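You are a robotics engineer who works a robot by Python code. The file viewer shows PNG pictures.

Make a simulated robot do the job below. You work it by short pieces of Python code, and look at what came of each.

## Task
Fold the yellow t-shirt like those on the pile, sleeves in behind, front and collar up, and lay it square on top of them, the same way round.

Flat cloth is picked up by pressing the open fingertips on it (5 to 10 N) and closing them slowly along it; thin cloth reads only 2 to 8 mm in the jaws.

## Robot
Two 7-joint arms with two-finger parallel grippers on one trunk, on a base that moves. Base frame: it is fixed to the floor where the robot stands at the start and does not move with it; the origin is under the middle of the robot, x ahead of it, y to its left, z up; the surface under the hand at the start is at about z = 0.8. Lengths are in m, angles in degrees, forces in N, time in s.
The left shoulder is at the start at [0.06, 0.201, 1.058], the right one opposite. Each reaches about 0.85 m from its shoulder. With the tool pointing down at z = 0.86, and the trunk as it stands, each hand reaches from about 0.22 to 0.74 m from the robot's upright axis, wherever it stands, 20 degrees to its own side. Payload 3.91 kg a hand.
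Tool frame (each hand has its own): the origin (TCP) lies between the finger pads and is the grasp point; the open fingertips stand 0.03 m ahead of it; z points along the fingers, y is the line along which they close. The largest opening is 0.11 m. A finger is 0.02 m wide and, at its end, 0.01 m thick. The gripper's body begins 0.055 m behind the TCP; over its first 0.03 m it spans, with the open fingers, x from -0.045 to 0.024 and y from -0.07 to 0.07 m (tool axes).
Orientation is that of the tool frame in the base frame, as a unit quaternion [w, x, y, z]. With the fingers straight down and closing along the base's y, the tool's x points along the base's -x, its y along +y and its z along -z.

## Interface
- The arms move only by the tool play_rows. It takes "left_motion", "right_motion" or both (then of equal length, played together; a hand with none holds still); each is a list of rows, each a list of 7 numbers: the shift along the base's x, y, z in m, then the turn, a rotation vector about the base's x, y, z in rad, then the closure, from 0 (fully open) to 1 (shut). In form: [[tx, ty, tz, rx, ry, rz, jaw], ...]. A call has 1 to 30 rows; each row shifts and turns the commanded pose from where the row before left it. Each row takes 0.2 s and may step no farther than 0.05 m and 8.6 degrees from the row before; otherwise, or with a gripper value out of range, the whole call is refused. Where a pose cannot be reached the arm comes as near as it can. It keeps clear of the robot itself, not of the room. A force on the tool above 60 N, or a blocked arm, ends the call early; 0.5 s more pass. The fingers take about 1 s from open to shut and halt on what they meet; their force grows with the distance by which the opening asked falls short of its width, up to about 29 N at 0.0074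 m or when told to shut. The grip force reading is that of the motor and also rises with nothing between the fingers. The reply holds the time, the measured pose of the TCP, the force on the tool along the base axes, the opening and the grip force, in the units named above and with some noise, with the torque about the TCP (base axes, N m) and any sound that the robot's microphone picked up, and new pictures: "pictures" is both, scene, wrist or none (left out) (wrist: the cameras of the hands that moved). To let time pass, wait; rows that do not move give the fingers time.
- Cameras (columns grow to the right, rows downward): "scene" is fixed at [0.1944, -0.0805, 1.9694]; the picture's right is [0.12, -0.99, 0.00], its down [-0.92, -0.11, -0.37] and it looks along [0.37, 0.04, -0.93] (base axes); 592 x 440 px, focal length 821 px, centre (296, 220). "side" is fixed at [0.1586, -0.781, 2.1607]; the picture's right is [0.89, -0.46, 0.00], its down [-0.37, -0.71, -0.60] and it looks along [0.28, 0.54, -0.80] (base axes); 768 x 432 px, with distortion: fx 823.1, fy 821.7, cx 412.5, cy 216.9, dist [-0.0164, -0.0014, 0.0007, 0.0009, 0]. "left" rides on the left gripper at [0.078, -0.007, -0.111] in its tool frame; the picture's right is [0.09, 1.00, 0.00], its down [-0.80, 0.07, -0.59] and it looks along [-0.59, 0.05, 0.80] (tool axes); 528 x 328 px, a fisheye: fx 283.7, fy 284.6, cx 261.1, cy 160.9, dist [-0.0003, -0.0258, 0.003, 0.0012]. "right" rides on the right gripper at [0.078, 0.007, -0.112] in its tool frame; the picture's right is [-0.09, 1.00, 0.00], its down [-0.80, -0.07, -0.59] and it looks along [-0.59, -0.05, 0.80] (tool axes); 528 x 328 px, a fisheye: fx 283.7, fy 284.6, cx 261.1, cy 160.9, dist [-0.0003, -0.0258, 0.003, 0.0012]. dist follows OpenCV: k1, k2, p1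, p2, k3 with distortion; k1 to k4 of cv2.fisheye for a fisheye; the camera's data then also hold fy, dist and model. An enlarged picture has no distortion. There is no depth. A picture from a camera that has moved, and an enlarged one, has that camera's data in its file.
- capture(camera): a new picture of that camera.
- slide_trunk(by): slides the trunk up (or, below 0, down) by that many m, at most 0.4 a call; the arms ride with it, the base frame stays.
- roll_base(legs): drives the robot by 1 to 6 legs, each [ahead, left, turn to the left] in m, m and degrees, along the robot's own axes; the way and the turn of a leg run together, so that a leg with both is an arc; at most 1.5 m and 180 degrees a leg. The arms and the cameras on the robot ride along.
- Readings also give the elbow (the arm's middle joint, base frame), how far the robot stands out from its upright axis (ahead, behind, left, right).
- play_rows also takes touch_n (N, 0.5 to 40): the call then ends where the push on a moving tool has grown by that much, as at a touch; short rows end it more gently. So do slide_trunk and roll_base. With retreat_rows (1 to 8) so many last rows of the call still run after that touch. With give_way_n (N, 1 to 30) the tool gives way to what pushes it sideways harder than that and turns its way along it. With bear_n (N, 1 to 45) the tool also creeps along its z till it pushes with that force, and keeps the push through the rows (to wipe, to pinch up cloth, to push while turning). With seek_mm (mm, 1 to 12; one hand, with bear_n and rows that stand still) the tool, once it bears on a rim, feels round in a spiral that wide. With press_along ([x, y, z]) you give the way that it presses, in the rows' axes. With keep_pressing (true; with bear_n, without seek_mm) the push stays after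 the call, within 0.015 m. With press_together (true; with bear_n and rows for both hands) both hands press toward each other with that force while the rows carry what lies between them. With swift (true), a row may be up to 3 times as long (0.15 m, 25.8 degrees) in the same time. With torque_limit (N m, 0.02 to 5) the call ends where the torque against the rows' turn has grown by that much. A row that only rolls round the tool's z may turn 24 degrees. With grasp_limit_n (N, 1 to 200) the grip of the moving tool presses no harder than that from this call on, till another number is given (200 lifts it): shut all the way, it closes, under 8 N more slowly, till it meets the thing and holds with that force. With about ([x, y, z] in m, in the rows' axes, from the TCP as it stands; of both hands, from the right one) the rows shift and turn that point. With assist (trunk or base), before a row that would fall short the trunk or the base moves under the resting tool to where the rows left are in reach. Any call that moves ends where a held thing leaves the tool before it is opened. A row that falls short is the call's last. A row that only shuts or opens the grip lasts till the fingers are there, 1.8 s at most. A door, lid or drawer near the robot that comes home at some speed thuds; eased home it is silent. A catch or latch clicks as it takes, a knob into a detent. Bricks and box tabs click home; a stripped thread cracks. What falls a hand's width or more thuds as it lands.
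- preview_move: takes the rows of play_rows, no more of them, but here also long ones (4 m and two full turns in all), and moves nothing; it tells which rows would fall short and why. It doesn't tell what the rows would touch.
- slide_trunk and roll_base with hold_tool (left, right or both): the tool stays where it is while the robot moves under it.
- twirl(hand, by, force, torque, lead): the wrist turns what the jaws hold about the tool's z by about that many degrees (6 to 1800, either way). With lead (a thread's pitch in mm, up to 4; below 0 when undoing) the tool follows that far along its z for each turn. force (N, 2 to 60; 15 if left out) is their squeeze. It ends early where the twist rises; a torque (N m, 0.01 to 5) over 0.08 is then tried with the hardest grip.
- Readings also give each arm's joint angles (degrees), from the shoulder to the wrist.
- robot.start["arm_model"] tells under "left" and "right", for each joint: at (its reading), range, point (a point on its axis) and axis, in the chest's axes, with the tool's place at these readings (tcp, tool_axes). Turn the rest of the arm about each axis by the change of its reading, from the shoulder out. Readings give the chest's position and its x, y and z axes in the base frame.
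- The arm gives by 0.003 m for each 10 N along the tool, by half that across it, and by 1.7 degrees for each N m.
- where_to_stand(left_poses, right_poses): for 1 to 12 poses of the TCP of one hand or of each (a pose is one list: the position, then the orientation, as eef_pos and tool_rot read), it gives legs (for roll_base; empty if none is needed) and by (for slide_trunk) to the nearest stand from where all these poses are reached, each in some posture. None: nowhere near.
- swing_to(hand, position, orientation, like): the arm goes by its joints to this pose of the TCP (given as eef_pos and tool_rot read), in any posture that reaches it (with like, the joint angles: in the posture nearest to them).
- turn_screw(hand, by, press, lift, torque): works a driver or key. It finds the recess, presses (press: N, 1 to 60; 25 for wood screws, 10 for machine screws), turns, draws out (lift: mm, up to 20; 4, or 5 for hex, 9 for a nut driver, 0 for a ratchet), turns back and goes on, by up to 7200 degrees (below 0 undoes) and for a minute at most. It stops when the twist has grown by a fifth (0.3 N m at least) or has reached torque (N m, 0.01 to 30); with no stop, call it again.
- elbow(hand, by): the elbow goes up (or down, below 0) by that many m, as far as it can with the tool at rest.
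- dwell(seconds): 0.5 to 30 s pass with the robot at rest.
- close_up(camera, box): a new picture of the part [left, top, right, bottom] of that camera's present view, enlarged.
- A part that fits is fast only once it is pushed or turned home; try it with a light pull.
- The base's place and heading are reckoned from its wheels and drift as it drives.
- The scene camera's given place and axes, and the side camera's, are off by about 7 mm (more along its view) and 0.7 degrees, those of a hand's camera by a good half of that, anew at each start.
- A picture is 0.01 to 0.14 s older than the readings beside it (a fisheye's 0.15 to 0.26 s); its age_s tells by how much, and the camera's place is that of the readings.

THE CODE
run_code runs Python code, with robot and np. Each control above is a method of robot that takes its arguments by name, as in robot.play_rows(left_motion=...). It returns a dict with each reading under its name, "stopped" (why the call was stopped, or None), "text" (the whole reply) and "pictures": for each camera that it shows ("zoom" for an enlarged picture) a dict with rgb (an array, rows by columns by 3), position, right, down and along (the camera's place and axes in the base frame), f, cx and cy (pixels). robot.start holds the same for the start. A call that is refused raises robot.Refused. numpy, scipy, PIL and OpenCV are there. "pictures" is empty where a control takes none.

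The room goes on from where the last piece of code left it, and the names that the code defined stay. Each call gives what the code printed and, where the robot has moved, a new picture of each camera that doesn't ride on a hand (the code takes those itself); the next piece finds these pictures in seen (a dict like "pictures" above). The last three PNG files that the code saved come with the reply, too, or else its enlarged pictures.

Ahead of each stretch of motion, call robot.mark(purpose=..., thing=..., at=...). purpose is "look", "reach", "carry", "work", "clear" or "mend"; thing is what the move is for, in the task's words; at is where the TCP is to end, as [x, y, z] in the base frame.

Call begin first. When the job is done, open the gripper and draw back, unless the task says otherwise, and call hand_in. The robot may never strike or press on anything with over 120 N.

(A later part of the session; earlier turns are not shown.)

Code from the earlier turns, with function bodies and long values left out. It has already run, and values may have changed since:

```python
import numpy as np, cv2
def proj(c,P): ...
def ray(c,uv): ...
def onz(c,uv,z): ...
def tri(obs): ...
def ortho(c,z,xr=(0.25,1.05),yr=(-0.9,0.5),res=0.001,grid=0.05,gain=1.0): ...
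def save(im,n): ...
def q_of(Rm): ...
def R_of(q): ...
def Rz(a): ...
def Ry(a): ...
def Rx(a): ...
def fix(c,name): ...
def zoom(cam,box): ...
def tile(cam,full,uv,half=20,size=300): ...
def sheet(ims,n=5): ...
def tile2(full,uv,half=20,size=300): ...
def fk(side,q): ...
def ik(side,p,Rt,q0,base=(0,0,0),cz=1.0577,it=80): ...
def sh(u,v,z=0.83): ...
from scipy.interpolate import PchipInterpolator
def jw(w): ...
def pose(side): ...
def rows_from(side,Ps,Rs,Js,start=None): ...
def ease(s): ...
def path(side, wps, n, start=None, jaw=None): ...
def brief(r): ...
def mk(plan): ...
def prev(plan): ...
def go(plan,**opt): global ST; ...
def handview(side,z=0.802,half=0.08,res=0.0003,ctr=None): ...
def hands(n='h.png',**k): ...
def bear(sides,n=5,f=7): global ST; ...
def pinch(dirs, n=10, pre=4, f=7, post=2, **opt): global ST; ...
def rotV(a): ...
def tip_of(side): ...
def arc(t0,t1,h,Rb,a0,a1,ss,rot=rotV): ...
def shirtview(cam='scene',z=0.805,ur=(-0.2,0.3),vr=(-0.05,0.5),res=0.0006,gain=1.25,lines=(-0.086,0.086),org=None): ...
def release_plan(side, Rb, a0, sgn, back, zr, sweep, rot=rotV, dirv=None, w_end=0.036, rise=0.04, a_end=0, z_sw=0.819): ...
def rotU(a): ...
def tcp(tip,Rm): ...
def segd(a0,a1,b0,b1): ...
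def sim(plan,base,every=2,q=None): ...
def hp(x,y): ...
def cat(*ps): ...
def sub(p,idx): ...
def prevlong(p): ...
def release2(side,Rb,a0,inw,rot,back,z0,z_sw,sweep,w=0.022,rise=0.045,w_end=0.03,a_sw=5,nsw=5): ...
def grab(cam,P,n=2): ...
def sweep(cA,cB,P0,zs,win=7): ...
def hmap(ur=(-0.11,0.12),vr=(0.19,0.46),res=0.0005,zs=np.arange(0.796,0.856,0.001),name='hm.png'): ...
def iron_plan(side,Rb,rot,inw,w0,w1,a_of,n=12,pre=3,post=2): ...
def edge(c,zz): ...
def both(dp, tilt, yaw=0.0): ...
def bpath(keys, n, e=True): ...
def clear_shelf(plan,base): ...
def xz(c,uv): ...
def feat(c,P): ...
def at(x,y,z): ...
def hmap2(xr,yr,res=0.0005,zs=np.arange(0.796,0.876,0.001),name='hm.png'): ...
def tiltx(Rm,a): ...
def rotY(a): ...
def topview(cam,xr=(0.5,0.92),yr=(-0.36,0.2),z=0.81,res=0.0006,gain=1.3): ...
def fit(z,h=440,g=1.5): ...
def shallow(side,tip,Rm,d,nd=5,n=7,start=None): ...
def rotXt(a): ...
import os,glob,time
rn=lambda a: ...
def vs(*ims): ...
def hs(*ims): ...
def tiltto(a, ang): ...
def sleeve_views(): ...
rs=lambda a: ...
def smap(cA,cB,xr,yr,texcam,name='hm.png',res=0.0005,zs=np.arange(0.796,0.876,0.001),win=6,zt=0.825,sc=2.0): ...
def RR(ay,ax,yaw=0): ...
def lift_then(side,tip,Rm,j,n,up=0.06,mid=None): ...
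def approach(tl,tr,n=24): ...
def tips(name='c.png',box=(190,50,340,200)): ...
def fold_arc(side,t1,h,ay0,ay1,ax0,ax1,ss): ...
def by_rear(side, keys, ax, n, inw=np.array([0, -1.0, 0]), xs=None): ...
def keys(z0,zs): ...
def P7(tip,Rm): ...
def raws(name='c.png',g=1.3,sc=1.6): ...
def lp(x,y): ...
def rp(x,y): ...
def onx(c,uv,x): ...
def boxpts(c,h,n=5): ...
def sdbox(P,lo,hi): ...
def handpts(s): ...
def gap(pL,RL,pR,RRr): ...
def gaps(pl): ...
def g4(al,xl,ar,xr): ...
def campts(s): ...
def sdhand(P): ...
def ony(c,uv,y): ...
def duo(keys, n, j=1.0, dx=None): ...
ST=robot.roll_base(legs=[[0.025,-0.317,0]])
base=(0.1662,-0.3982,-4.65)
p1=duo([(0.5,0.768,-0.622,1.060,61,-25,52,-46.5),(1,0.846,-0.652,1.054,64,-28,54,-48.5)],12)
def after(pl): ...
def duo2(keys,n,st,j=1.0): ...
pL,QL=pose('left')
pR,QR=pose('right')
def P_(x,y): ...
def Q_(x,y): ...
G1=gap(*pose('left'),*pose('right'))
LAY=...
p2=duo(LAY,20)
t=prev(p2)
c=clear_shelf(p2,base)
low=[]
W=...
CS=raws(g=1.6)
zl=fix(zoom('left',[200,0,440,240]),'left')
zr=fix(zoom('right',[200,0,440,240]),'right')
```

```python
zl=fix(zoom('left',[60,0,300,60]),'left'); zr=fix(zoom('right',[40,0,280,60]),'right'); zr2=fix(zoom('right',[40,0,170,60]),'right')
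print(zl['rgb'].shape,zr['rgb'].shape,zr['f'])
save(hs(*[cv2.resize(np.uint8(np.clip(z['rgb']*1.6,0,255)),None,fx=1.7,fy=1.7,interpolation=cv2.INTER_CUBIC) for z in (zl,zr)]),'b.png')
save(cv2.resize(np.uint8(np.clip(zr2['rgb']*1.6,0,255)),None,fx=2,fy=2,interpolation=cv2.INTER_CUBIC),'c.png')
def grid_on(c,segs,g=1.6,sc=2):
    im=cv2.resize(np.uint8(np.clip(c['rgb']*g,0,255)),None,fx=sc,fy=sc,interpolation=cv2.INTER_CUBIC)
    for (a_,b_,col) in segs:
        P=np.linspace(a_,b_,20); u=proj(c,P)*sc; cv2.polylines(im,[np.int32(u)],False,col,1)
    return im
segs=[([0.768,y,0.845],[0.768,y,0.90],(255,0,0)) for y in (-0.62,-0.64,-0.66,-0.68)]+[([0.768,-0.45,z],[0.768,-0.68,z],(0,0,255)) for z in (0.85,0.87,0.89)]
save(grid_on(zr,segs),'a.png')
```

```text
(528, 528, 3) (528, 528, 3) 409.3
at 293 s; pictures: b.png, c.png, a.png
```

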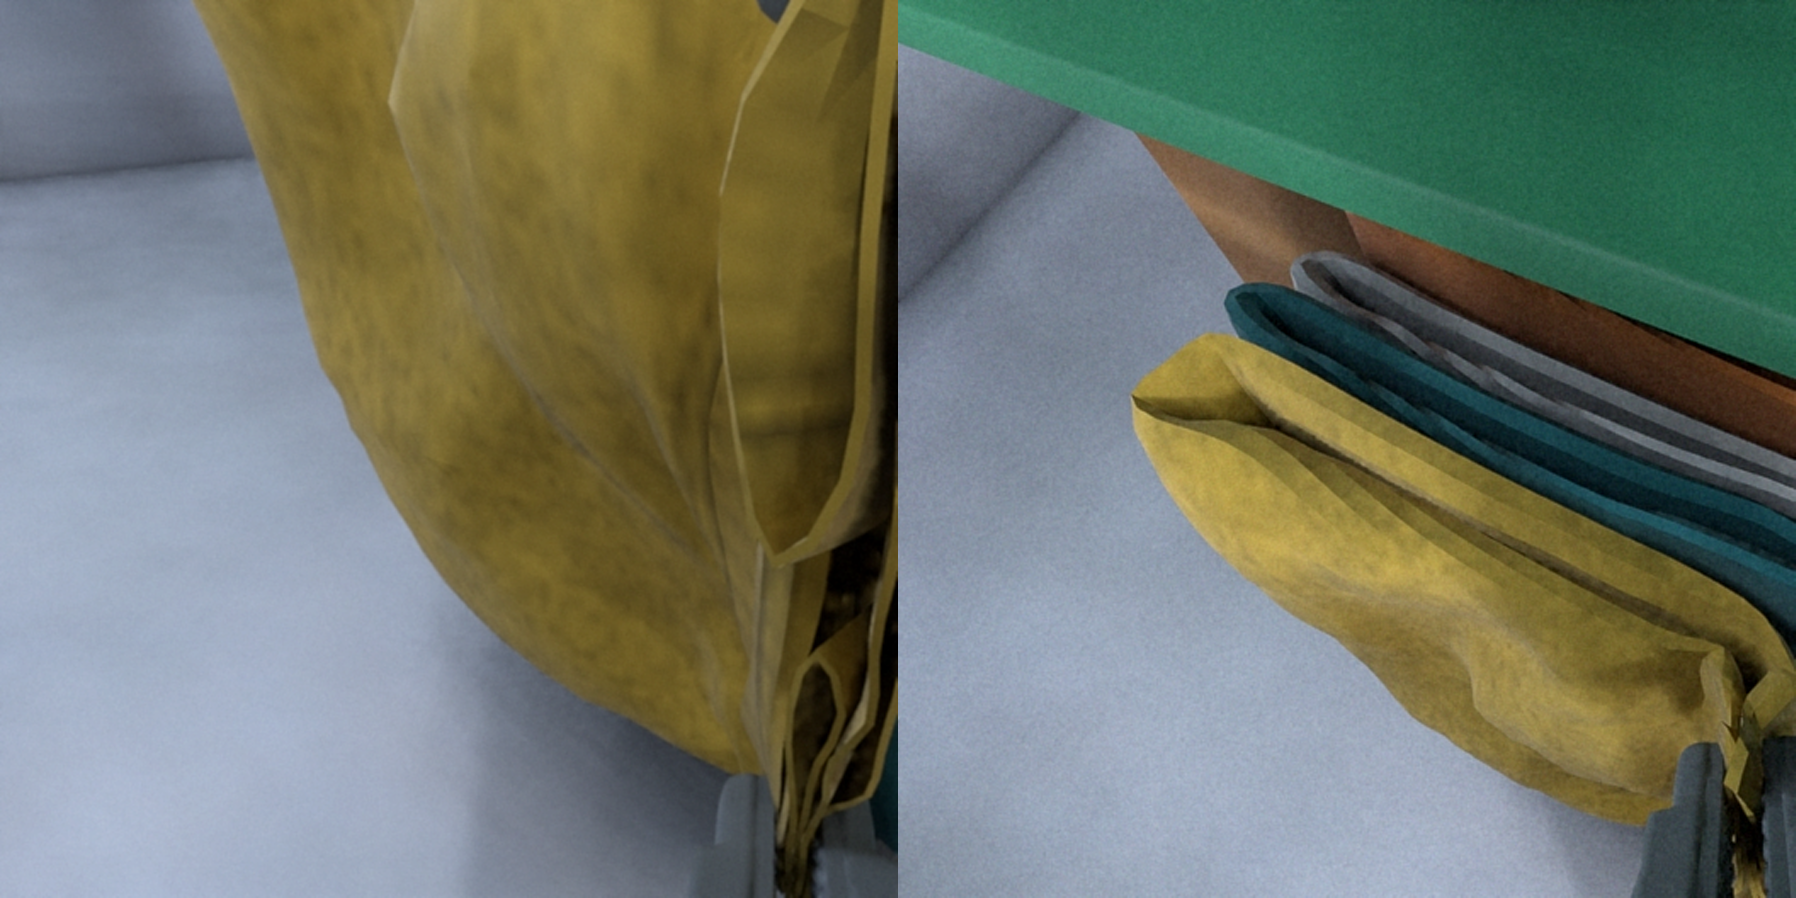

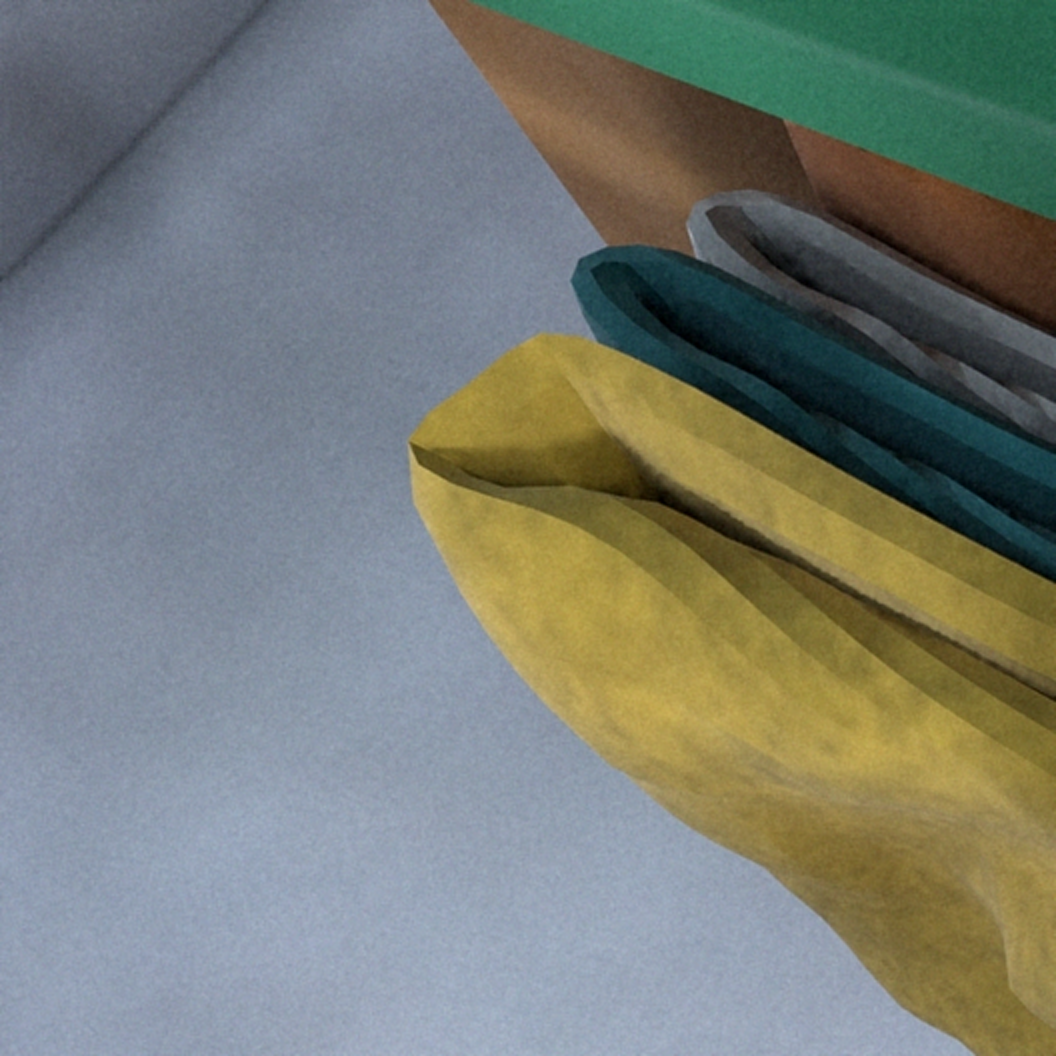

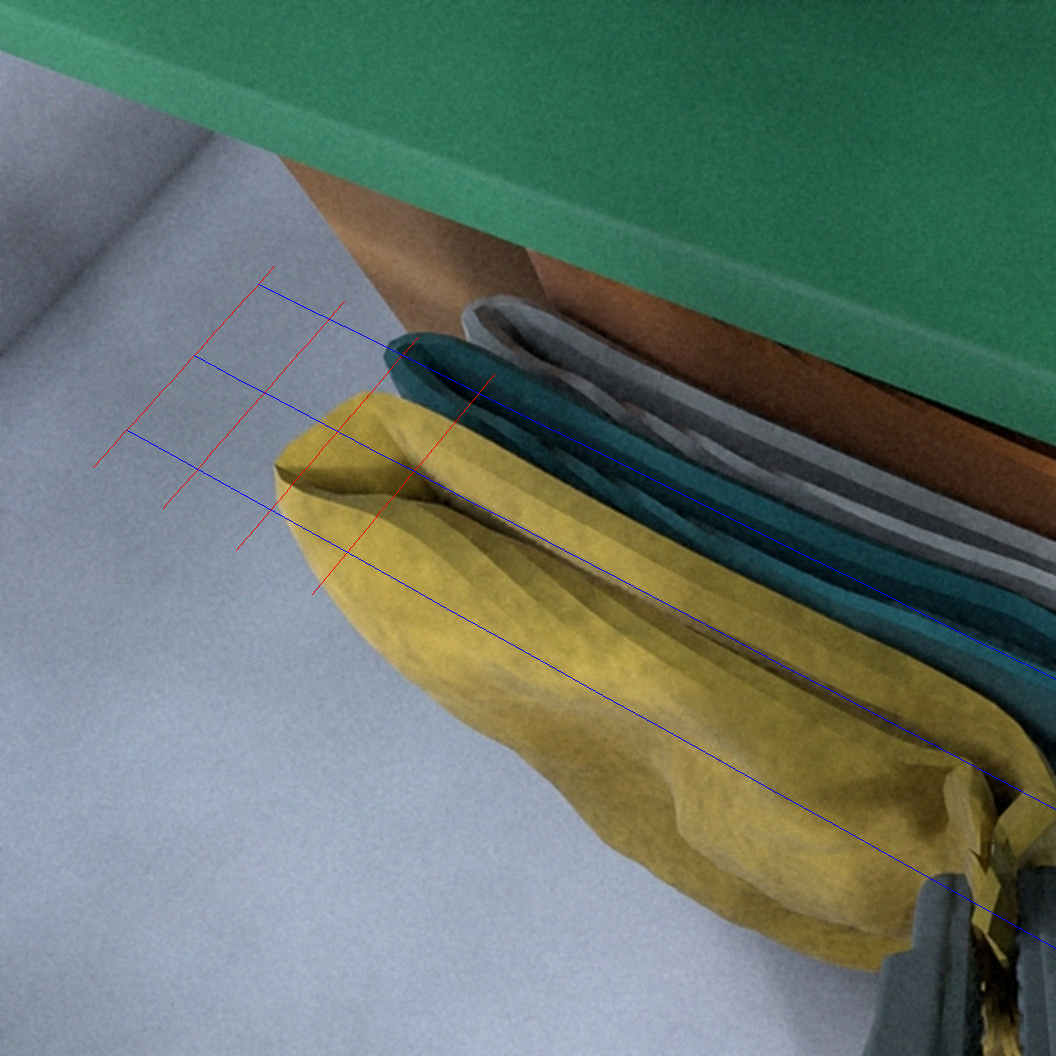

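```python
def rel(side,ax,keys,n):
    # keys: (t, dx, y, z of the lower pad's tip, lean, opening)
    p,Rm=pose(side); w0=ST[side+'_grip_width']; f0=tip_of(side)+Rm[:,1]*w0/2
    K=np.array([(0,0,f0[1],f0[2],keys[0],w0)]+keys[1:],float); I=PchipInterpolator(K[:,0],K[:,1:]); Ps=[];Rs=[];Js=[]
    for s in np.arange(1,n+1)/n:
        dx,y,z,a,w=I(s); wl=I(max(0,s-1.0/n))[4]; Q=RR(a,ax)
        Ps.append(np.array([f0[0]+dx,y,z])-Q[:,1]*wl/2-0.03*Q[:,2]); Rs.append(Q); Js.append(1.0 if w<w0+1e-4 else jw(w))
    return np.array(Ps),np.array(Rs),Js
wl_,wr_=ST['left_grip_width'],ST['right_grip_width']
pl={'left':rel('left',-18,[45,(0.18,0,-0.478,0.873,49,wl_),(0.36,0,-0.477,0.872,49,0.022),(0.45,0,-0.471,0.870,48,0.022),(0.75,-0.002,-0.423,0.866,42,0.022),(1,-0.012,-0.400,0.905,36,0.026)],22),
    'right':rel('right',-41.5,[35,(0.18,0,-0.475,0.876,37,wr_),(0.36,0,-0.474,0.875,37,0.022),(0.45,0,-0.468,0.873,36,0.022),(0.75,-0.003,-0.420,0.870,31,0.022),(1,-0.022,-0.402,0.910,25,0.026)],22)}
t=prev(pl); c=clear_shelf(pl,base); print(np.round(gaps(pl)-G1,3))
low=[]
for p,Q in zip(*pl['right'][:2]):
    W=p+handpts('right')@Q.T; m=W[:,0]<0.735; low.append(W[m,2].min())
print('right hand over tray',np.round(low,3))
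for s in pl: print(s,np.round([(p+0.03*Q[:,2])[2]-abs(Q[2,1])*(max((1-j)*0.11,0.007)/2+0.01)-abs(Q[2,0])*0.01 for p,Q,j in zip(*pl[s])],3))
assert 'every row' in t and c>0.085 and min(low)>0.866 and (gaps(pl)-G1).min()>0.005
robot.mark(purpose='clear',thing='folded yellow t-shirt',at=[float(v) for v in pl['right'][0][-1]])
r=go(pl)
CS=raws(g=1.6)
def wide(side,box): return fix(zoom(side,box),side)
def show(ims,name,g=1.6,sc=1.7): save(hs(*[cv2.resize(np.uint8(np.clip(z['rgb']*g,0,255)),None,fx=sc,fy=sc,interpolation=cv2.INTER_CUBIC) for z in ims]),name)
def aim(side,pt,half=130):
    c=fix(robot.capture(camera=side)['pictures'][side],side); u=proj(c,np.array(pt,float)); u=np.clip(u,[half,1],[528-half,327])
    h=min(u[1],328-u[1],half); return wide(side,[u[0]-half,u[1]-h,u[0]+half,u[1]+h])
zl=aim('left',[0.86,-0.52,0.87]); zr=aim('right',[0.84,-0.53,0.87]); show((zl,zr),'b.png')
```

```text
preview: every row is in reach
link axes to shelf: 0.149
[0.011 0.011 0.011 0.011 0.011 0.011 0.012 0.012 0.012 0.012 0.012 0.012
 0.011 0.011 0.011 0.012 0.012 0.013 0.015 0.016 0.018 0.021]
right hand over tray [0.878 0.876 0.875 0.874 0.874 0.874 0.876 0.877 0.877 0.877 0.877 0.877
 0.878 0.878 0.879 0.88  0.882 0.887 0.895 0.905 0.916 0.929]
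left [0.867 0.865 0.864 0.864 0.862 0.861 0.861 0.862 0.861 0.86  0.86  0.859
 0.858 0.858 0.857 0.857 0.858 0.861 0.867 0.876 0.886 0.896]
right [0.867 0.866 0.865 0.865 0.864 0.863 0.862 0.863 0.863 0.862 0.861 0.86
 0.86  0.86  0.859 0.859 0.86  0.863 0.87  0.879 0.889 0.9  ]
t 302.7 stopped None
left [ 0.8968 -0.393   0.9351] uv 0.1912 -0.1467 z_t [ 0.307 -0.554 -0.774] F [-1.0, -0.3, -0.1] w 0.0249 g 0.0 q [5.1, 66.9, 24.1, 46.9, -12.4, 46.7, 13.9] elb [0.555, -0.156, 1.173]
right [ 0.7564 -0.4039  0.9347] uv 0.0505 -0.1419 z_t [ 0.663 -0.319 -0.678] F [0.2, -0.3, -0.3] w 0.0249 g 0.1 q [-57.1, 66.4, -33.3, 82.7, -50.8, 33.9, 65.6] elb [0.392, -0.42, 1.274]
  > left joints allow a turn about the tool's z of: [200.0, -180.0]
  > right joints allow a turn about the tool's z of: [170.0, -250.0]
at 303 s; pictures: scene, side, c.png, b.png
```

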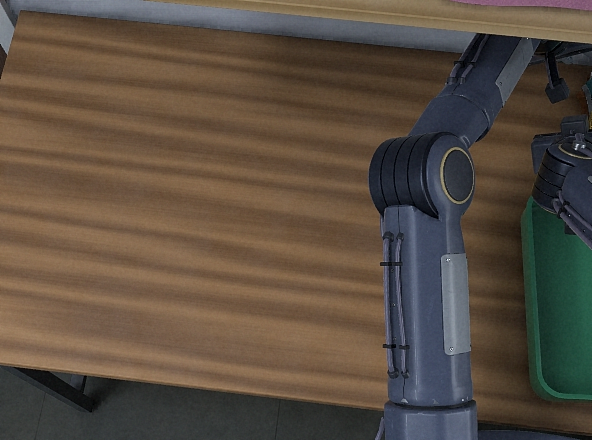

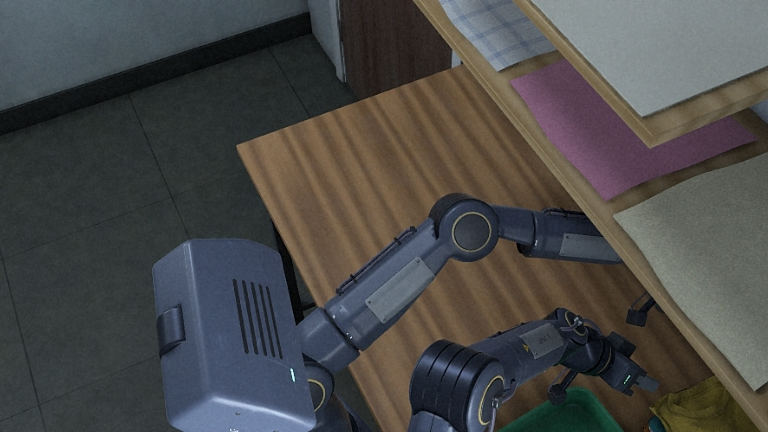

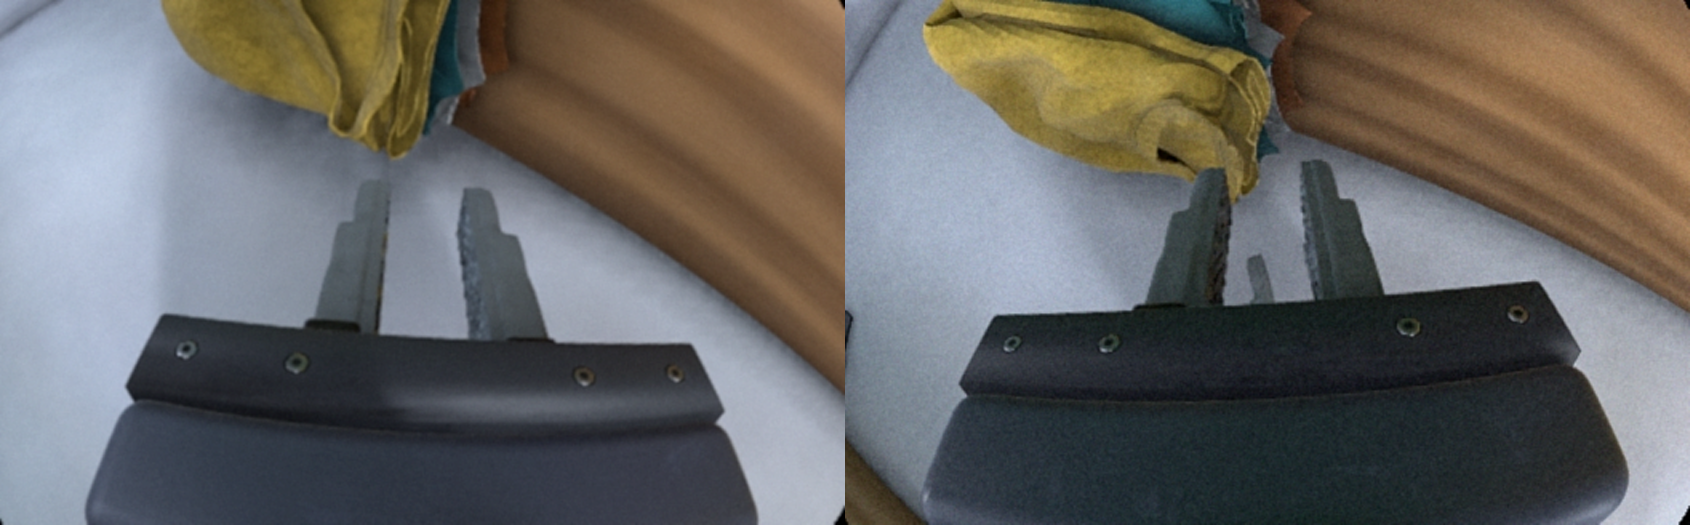

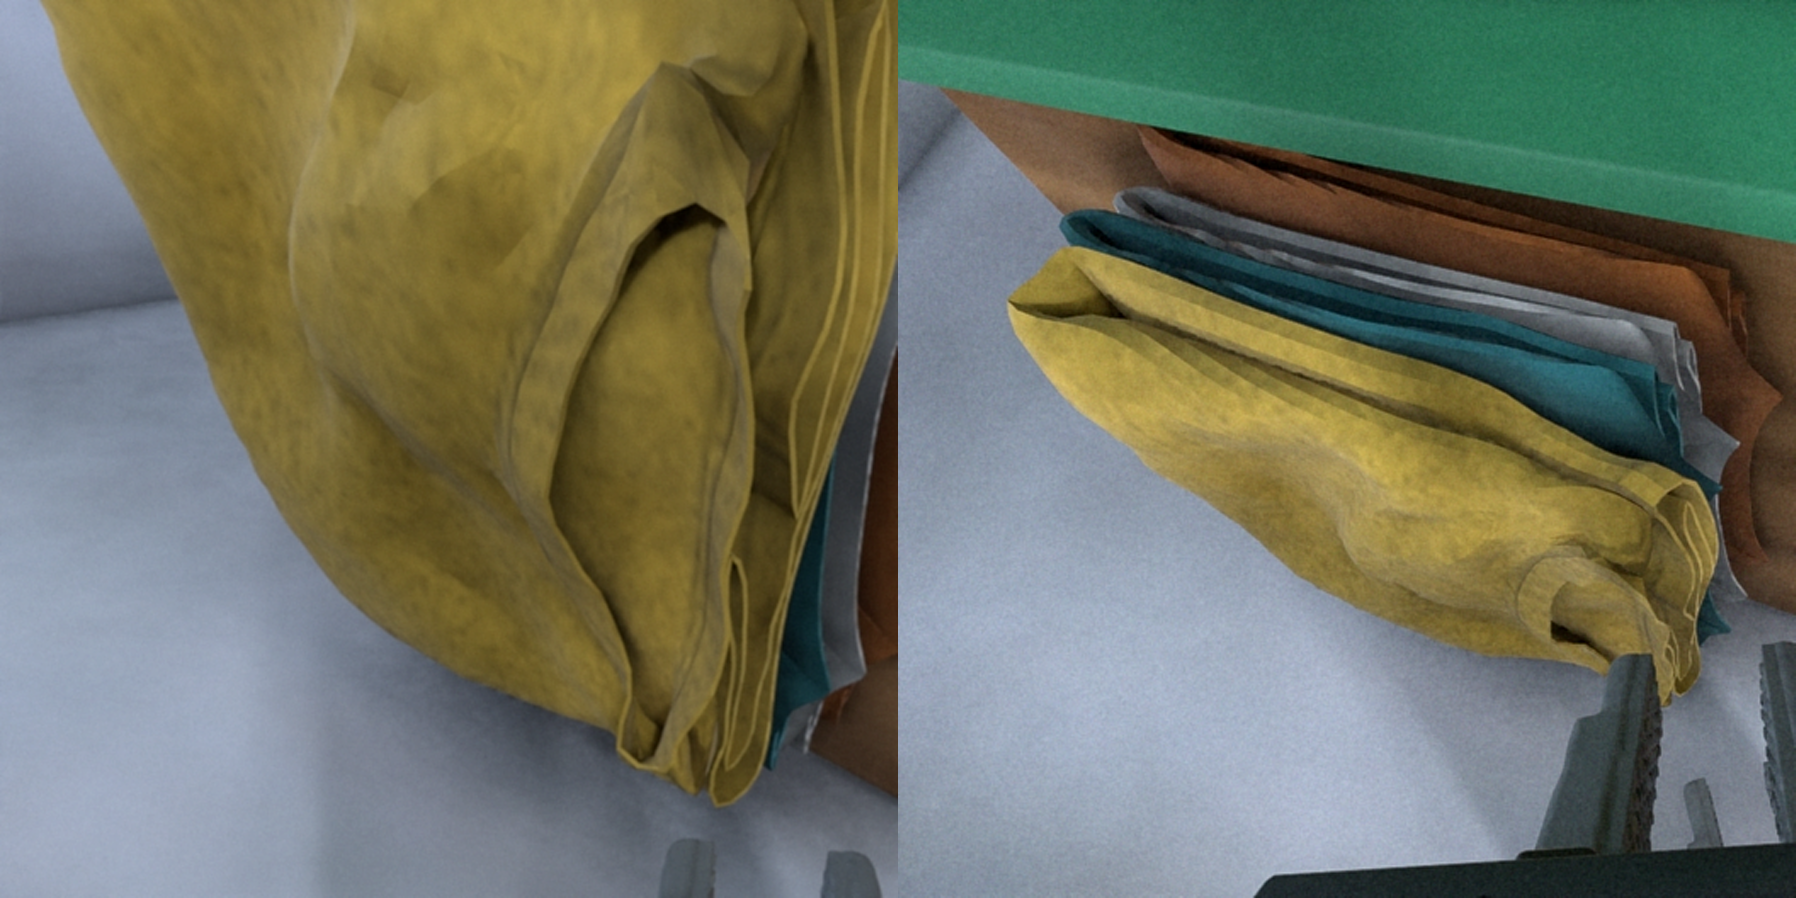

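```python
bs=fix(zoom('side',[640,360,768,432]),'side'); save(cv2.resize(np.uint8(np.clip(bs['rgb']*1.9,0,255)),None,fx=2,fy=2,interpolation=cv2.INTER_CUBIC),'b.png')
zl2=wide('left',[60,0,380,2]); zr2=wide('right',[40,0,300,120])
show((zl2,zr2),'c.png')
save(hs(*[ortho(z,0.88,(0.74,0.97),(-0.68,-0.40),0.0005,grid=0.02,gain=1.7) for z in (bs,zl2,zr)]),'a.png')
```

```text
at 303 s; pictures: b.png, c.png, a.png
```

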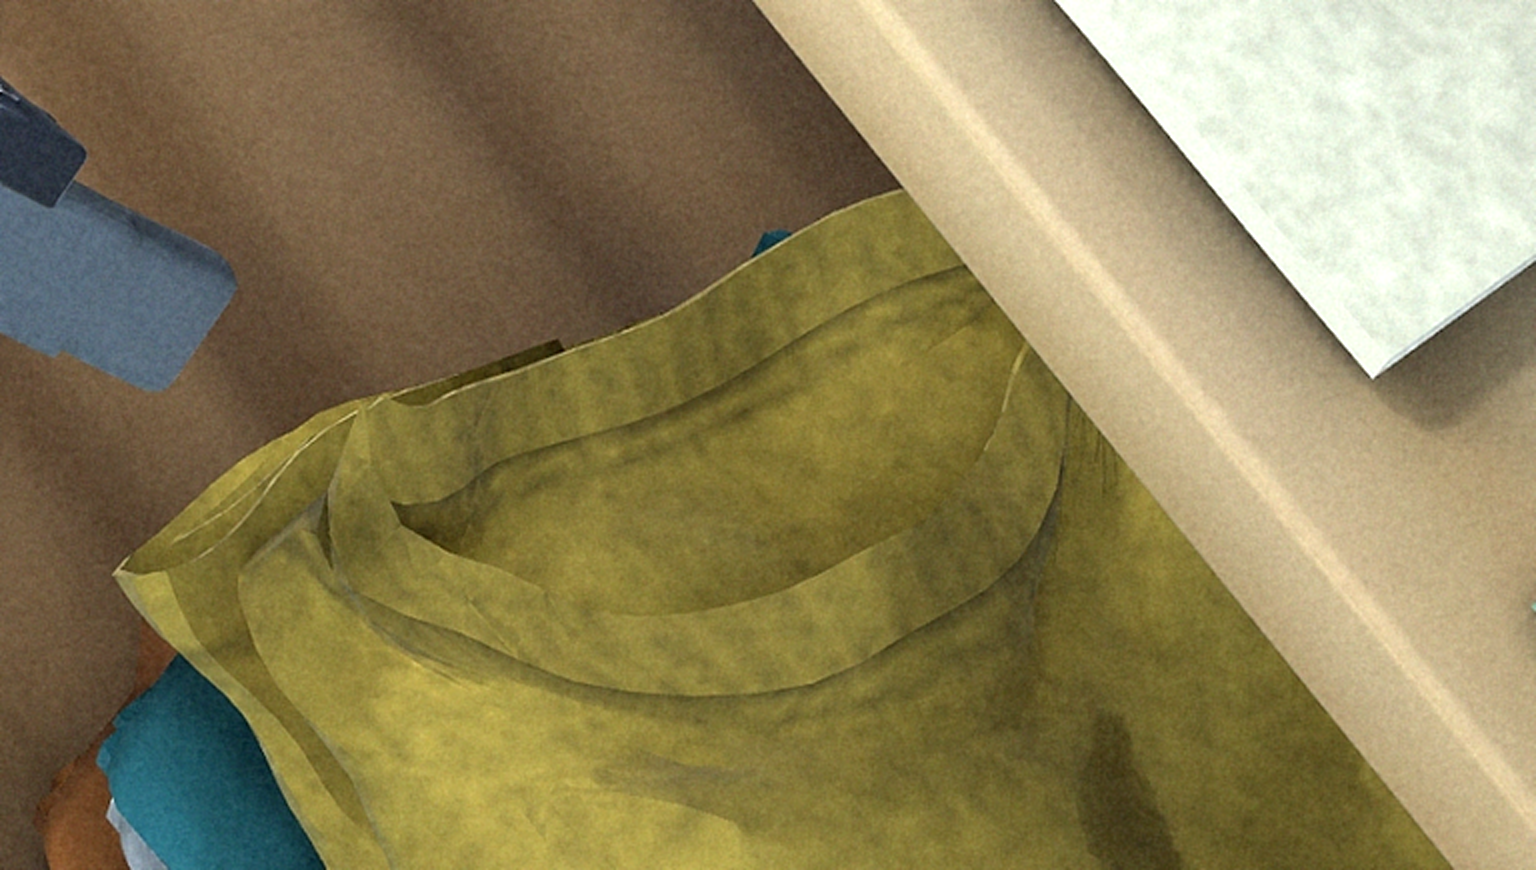

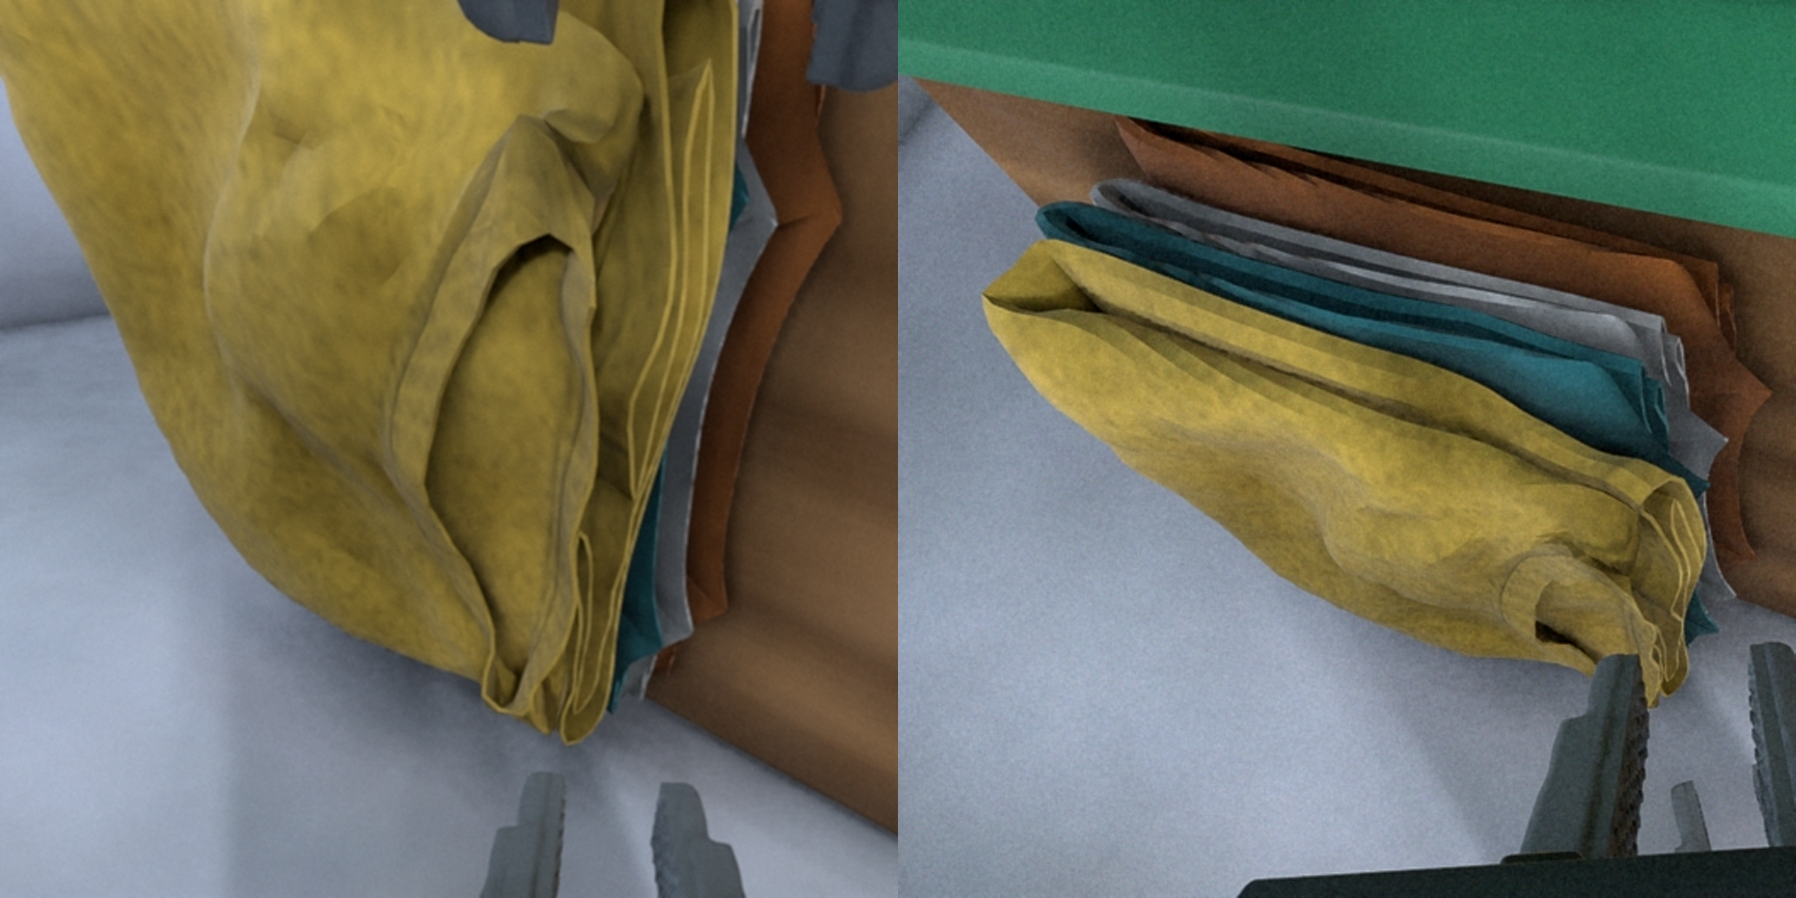

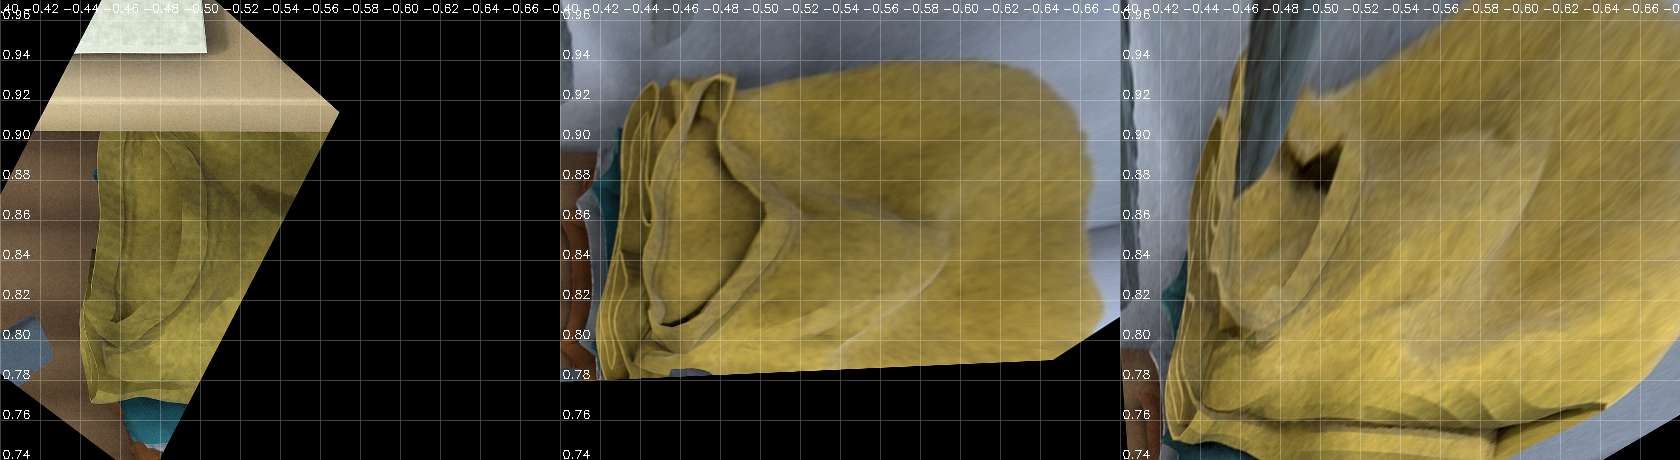

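```python
def S_(x,y): return np.array([x,y])/2
for nm,o in [('teal far tip L/R',[(zl2,P_(662,645)),(zr2,Q_(1717,632))]),
             ('teal far tip L/S',[(zl2,P_(662,645)),(bs,S_(765,231))]),
             ('hem near corner R/S',[(zr2,Q_(1680,478)),(bs,S_(115,573))]),
             ('near collar tip L/S',[(zl2,P_(572,248)),(bs,S_(365,400))]),
             ('near collar tip2 L/S',[(zl2,P_(595,303)),(bs,S_(415,405))]),
             ('near neck hole L/S',[(zl2,P_(550,236)),(bs,S_(395,505))]),
             ('front collar low L/R',[(zl2,P_(430,490)),(zr2,Q_(1537,612))]),
             ('front collar low L/S',[(zl2,P_(430,490)),(bs,S_(895,537))]),
             ('hem flap end L/S',[(zl2,P_(633,497)),(bs,S_(558,342))]),
             ('near shoulder L/S',[(zl2,P_(640,85)),(bs,S_(243,570))]),
             ('near shoulder L/R',[(zl2,P_(640,85)),(zr2,Q_(1640,515))]),
             ('far hem corner L/R',[(zl2,P_(570,742)),(zr2,Q_(1672,695))]),
             ]:
    p,e=tri(o); print(nm,p.round(3),e)
zs2=np.arange(0.84,0.93,0.001)
def smap(cA,cB,xr,yr,texcam,name='hm.png',res=0.0005,zs=zs2,win=7,zt=0.88,sc=1.7,z0=0.8):
    xs=np.arange(xr[1],xr[0],-res); ys=np.arange(yr[1],yr[0],-res)
    A,B=np.meshgrid(xs,ys,indexing='ij'); P0=np.stack([A,B,np.zeros_like(A)],-1)
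    Z,C=sweep(dict(cA,rgb=np.float32(cA['rgb'])),dict(cB,rgb=np.float32(cB['rgb'])),P0,zs,win=win)
    tex=ortho(dict(texcam,rgb=np.uint8(texcam['rgb'])),zt,xr,yr,res,grid=0.02,gain=1.6)
    col=cv2.applyColorMap(np.uint8((Z-zs[0])/(zs[-1]-zs[0])*255),cv2.COLORMAP_JET)[...,::-1].copy(); col[C<0.3]//=4
    col=cv2.resize(col,None,fx=sc,fy=sc); tex=cv2.resize(tex,None,fx=sc,fy=sc,interpolation=cv2.INTER_CUBIC)
    for i in range(10,len(xs),20):
        for j in range(10,len(ys),20):
            if C[i,j]>0.35: cv2.putText(col,'%d'%round((Z[i,j]-z0)*1000),(int(j*sc)-9,int(i*sc)+4),0,0.42,(0,0,0),1)
    save(hs(tex,col),name); return Z,C
Z,C=smap(zl2,zr2,(0.75,0.96),(-0.66,-0.42),zl2)
```

```text
teal far tip L/R [ 0.9   -0.434  0.847] [array([-2.9, -0.4]), array([ 2.2, -0.3])]
teal far tip L/S [ 0.905 -0.436  0.84 ] [array([-0.2,  0.7]), array([-0.9,  0.7])]
hem near corner R/S [ 0.78  -0.439  0.859] [array([-1.8, -3.1]), array([ 0.7, -5.6])]
near collar tip L/S [ 0.808 -0.443  0.89 ] [array([-3.9,  9.8]), array([-8.3,  2.3])]
near collar tip2 L/S [ 0.817 -0.445  0.882] [array([-5.2, 12.3]), array([-11.9,   3.8])]
near neck hole L/S [ 0.808 -0.455  0.881] [array([-1.9,  5.1]), array([-4.6,  1.2])]
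front collar low L/R [ 0.864 -0.5    0.88 ] [array([0.6, 0. ]), array([-0.4,  0.2])]
front collar low L/S [ 0.862 -0.493  0.887] [array([-0.9,  4.9]), array([-6.1,  4.4])]
hem flap end L/S [ 0.854 -0.442  0.862] [array([-1.1,  2.8]), array([-3.5,  1.8])]
near shoulder L/S [ 0.79  -0.449  0.865] [array([-4.4,  9.2]), array([-7.5,  0.7])]
near shoulder L/R [ 0.789 -0.446  0.869] [array([-3.2, -0.6]), array([ 1.9, -0.5])]
far hem corner L/R [ 0.938 -0.452  0.871] [array([-0.9, -0.1]), array([ 0.6, -0.2])]
at 303 s; pictures: hm.png
```

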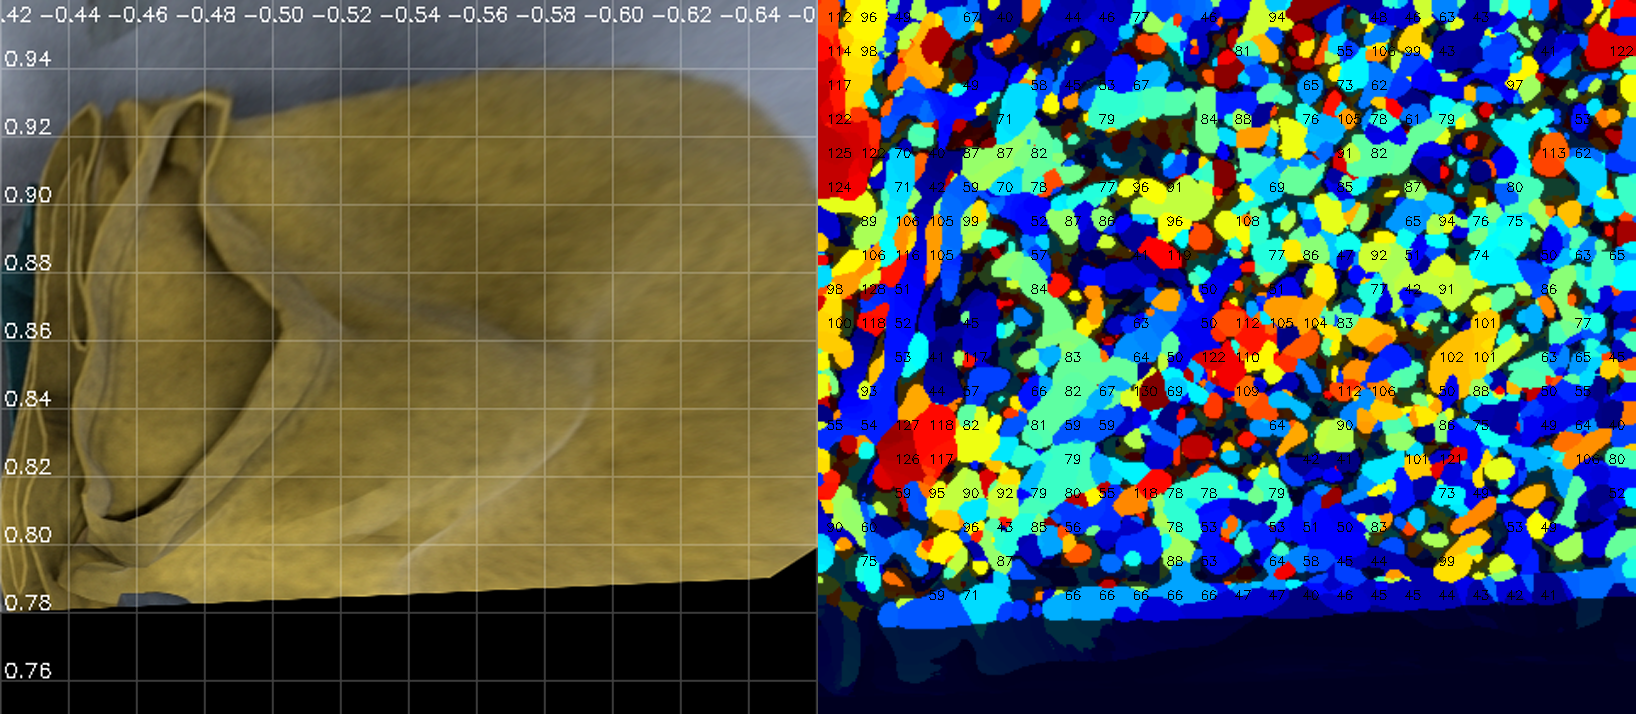

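```python
RLt=RR(26,-21); RRt=RR(4,-34)
gl=tcp([0.916,-0.456,0.912],RLt); gr=tcp([0.768,-0.462,0.935],RRt)
pL,_=pose('left'); pR,_=pose('right')
pl={'left':path('left',[(0.5,(pL+gl)/2+[0,0,0.008],RR(31,-19.5),jw(0.034)),(1,gl,RLt,jw(0.034))],8),'right':path('right',[(0.5,(pR+gr)/2+[-0.003,0,0.005],RR(15,-38),jw(0.034)),(1,gr,RRt,jw(0.034))],8)}
t=prev(pl); c=clear_shelf(pl,base); g_=gaps(pl)-G1; print(np.round(g_,3))
assert 'every row' in t and c>0.085 and g_.min()>0.012
robot.mark(purpose='reach',thing='collar of the yellow t-shirt',at=[float(v) for v in gl-[0,0,0.028]])
r=go(pl)
zl3=aim('left',[0.915,-0.465,0.88],70); zr3=aim('right',[0.86,-0.47,0.88],75); show((zl3,zr3),'b.png')
zr4=wide('right',[70,0,330,170]); zl4=wide('left',[60,0,380,2]); show((zl4,zr4),'c.png')
save(hs(*[ortho(z,0.882,(0.74,0.97),(-0.68,-0.40),0.0005,grid=0.02,gain=1.7) for z in (zl4,zr4)]),'a.png')
```

```text
preview: every row is in reach
link axes to shelf: 0.139
[0.021 0.02  0.019 0.017 0.014 0.013 0.015 0.018]
t 304.8 stopped None
left [ 0.9057 -0.4447  0.9367] uv 0.1943 -0.1991 z_t [ 0.359 -0.409 -0.839] F [-0.8, -0.2, 0.0] w 0.0348 g 0.0 q [-6.7, 70.6, 14.9, 39.4, -18.6, 48.0, 23.7] elb [0.556, -0.224, 1.176]
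right [ 0.7517 -0.46    0.9604] uv 0.0396 -0.1971 z_t [ 0.561 -0.059 -0.826] F [0.0, -0.2, 0.1] w 0.035 g 0.0 q [-40.3, 48.7, -20.9, 90.2, -41.6, 25.8, 52.3] elb [0.407, -0.542, 1.324]
  > left joints allow a turn about the tool's z of: [210.0, -160.0]
  > right joints allow a turn about the tool's z of: [200.0, -240.0]
at 305 s; pictures: scene, side, b.png, c.png, a.png
```

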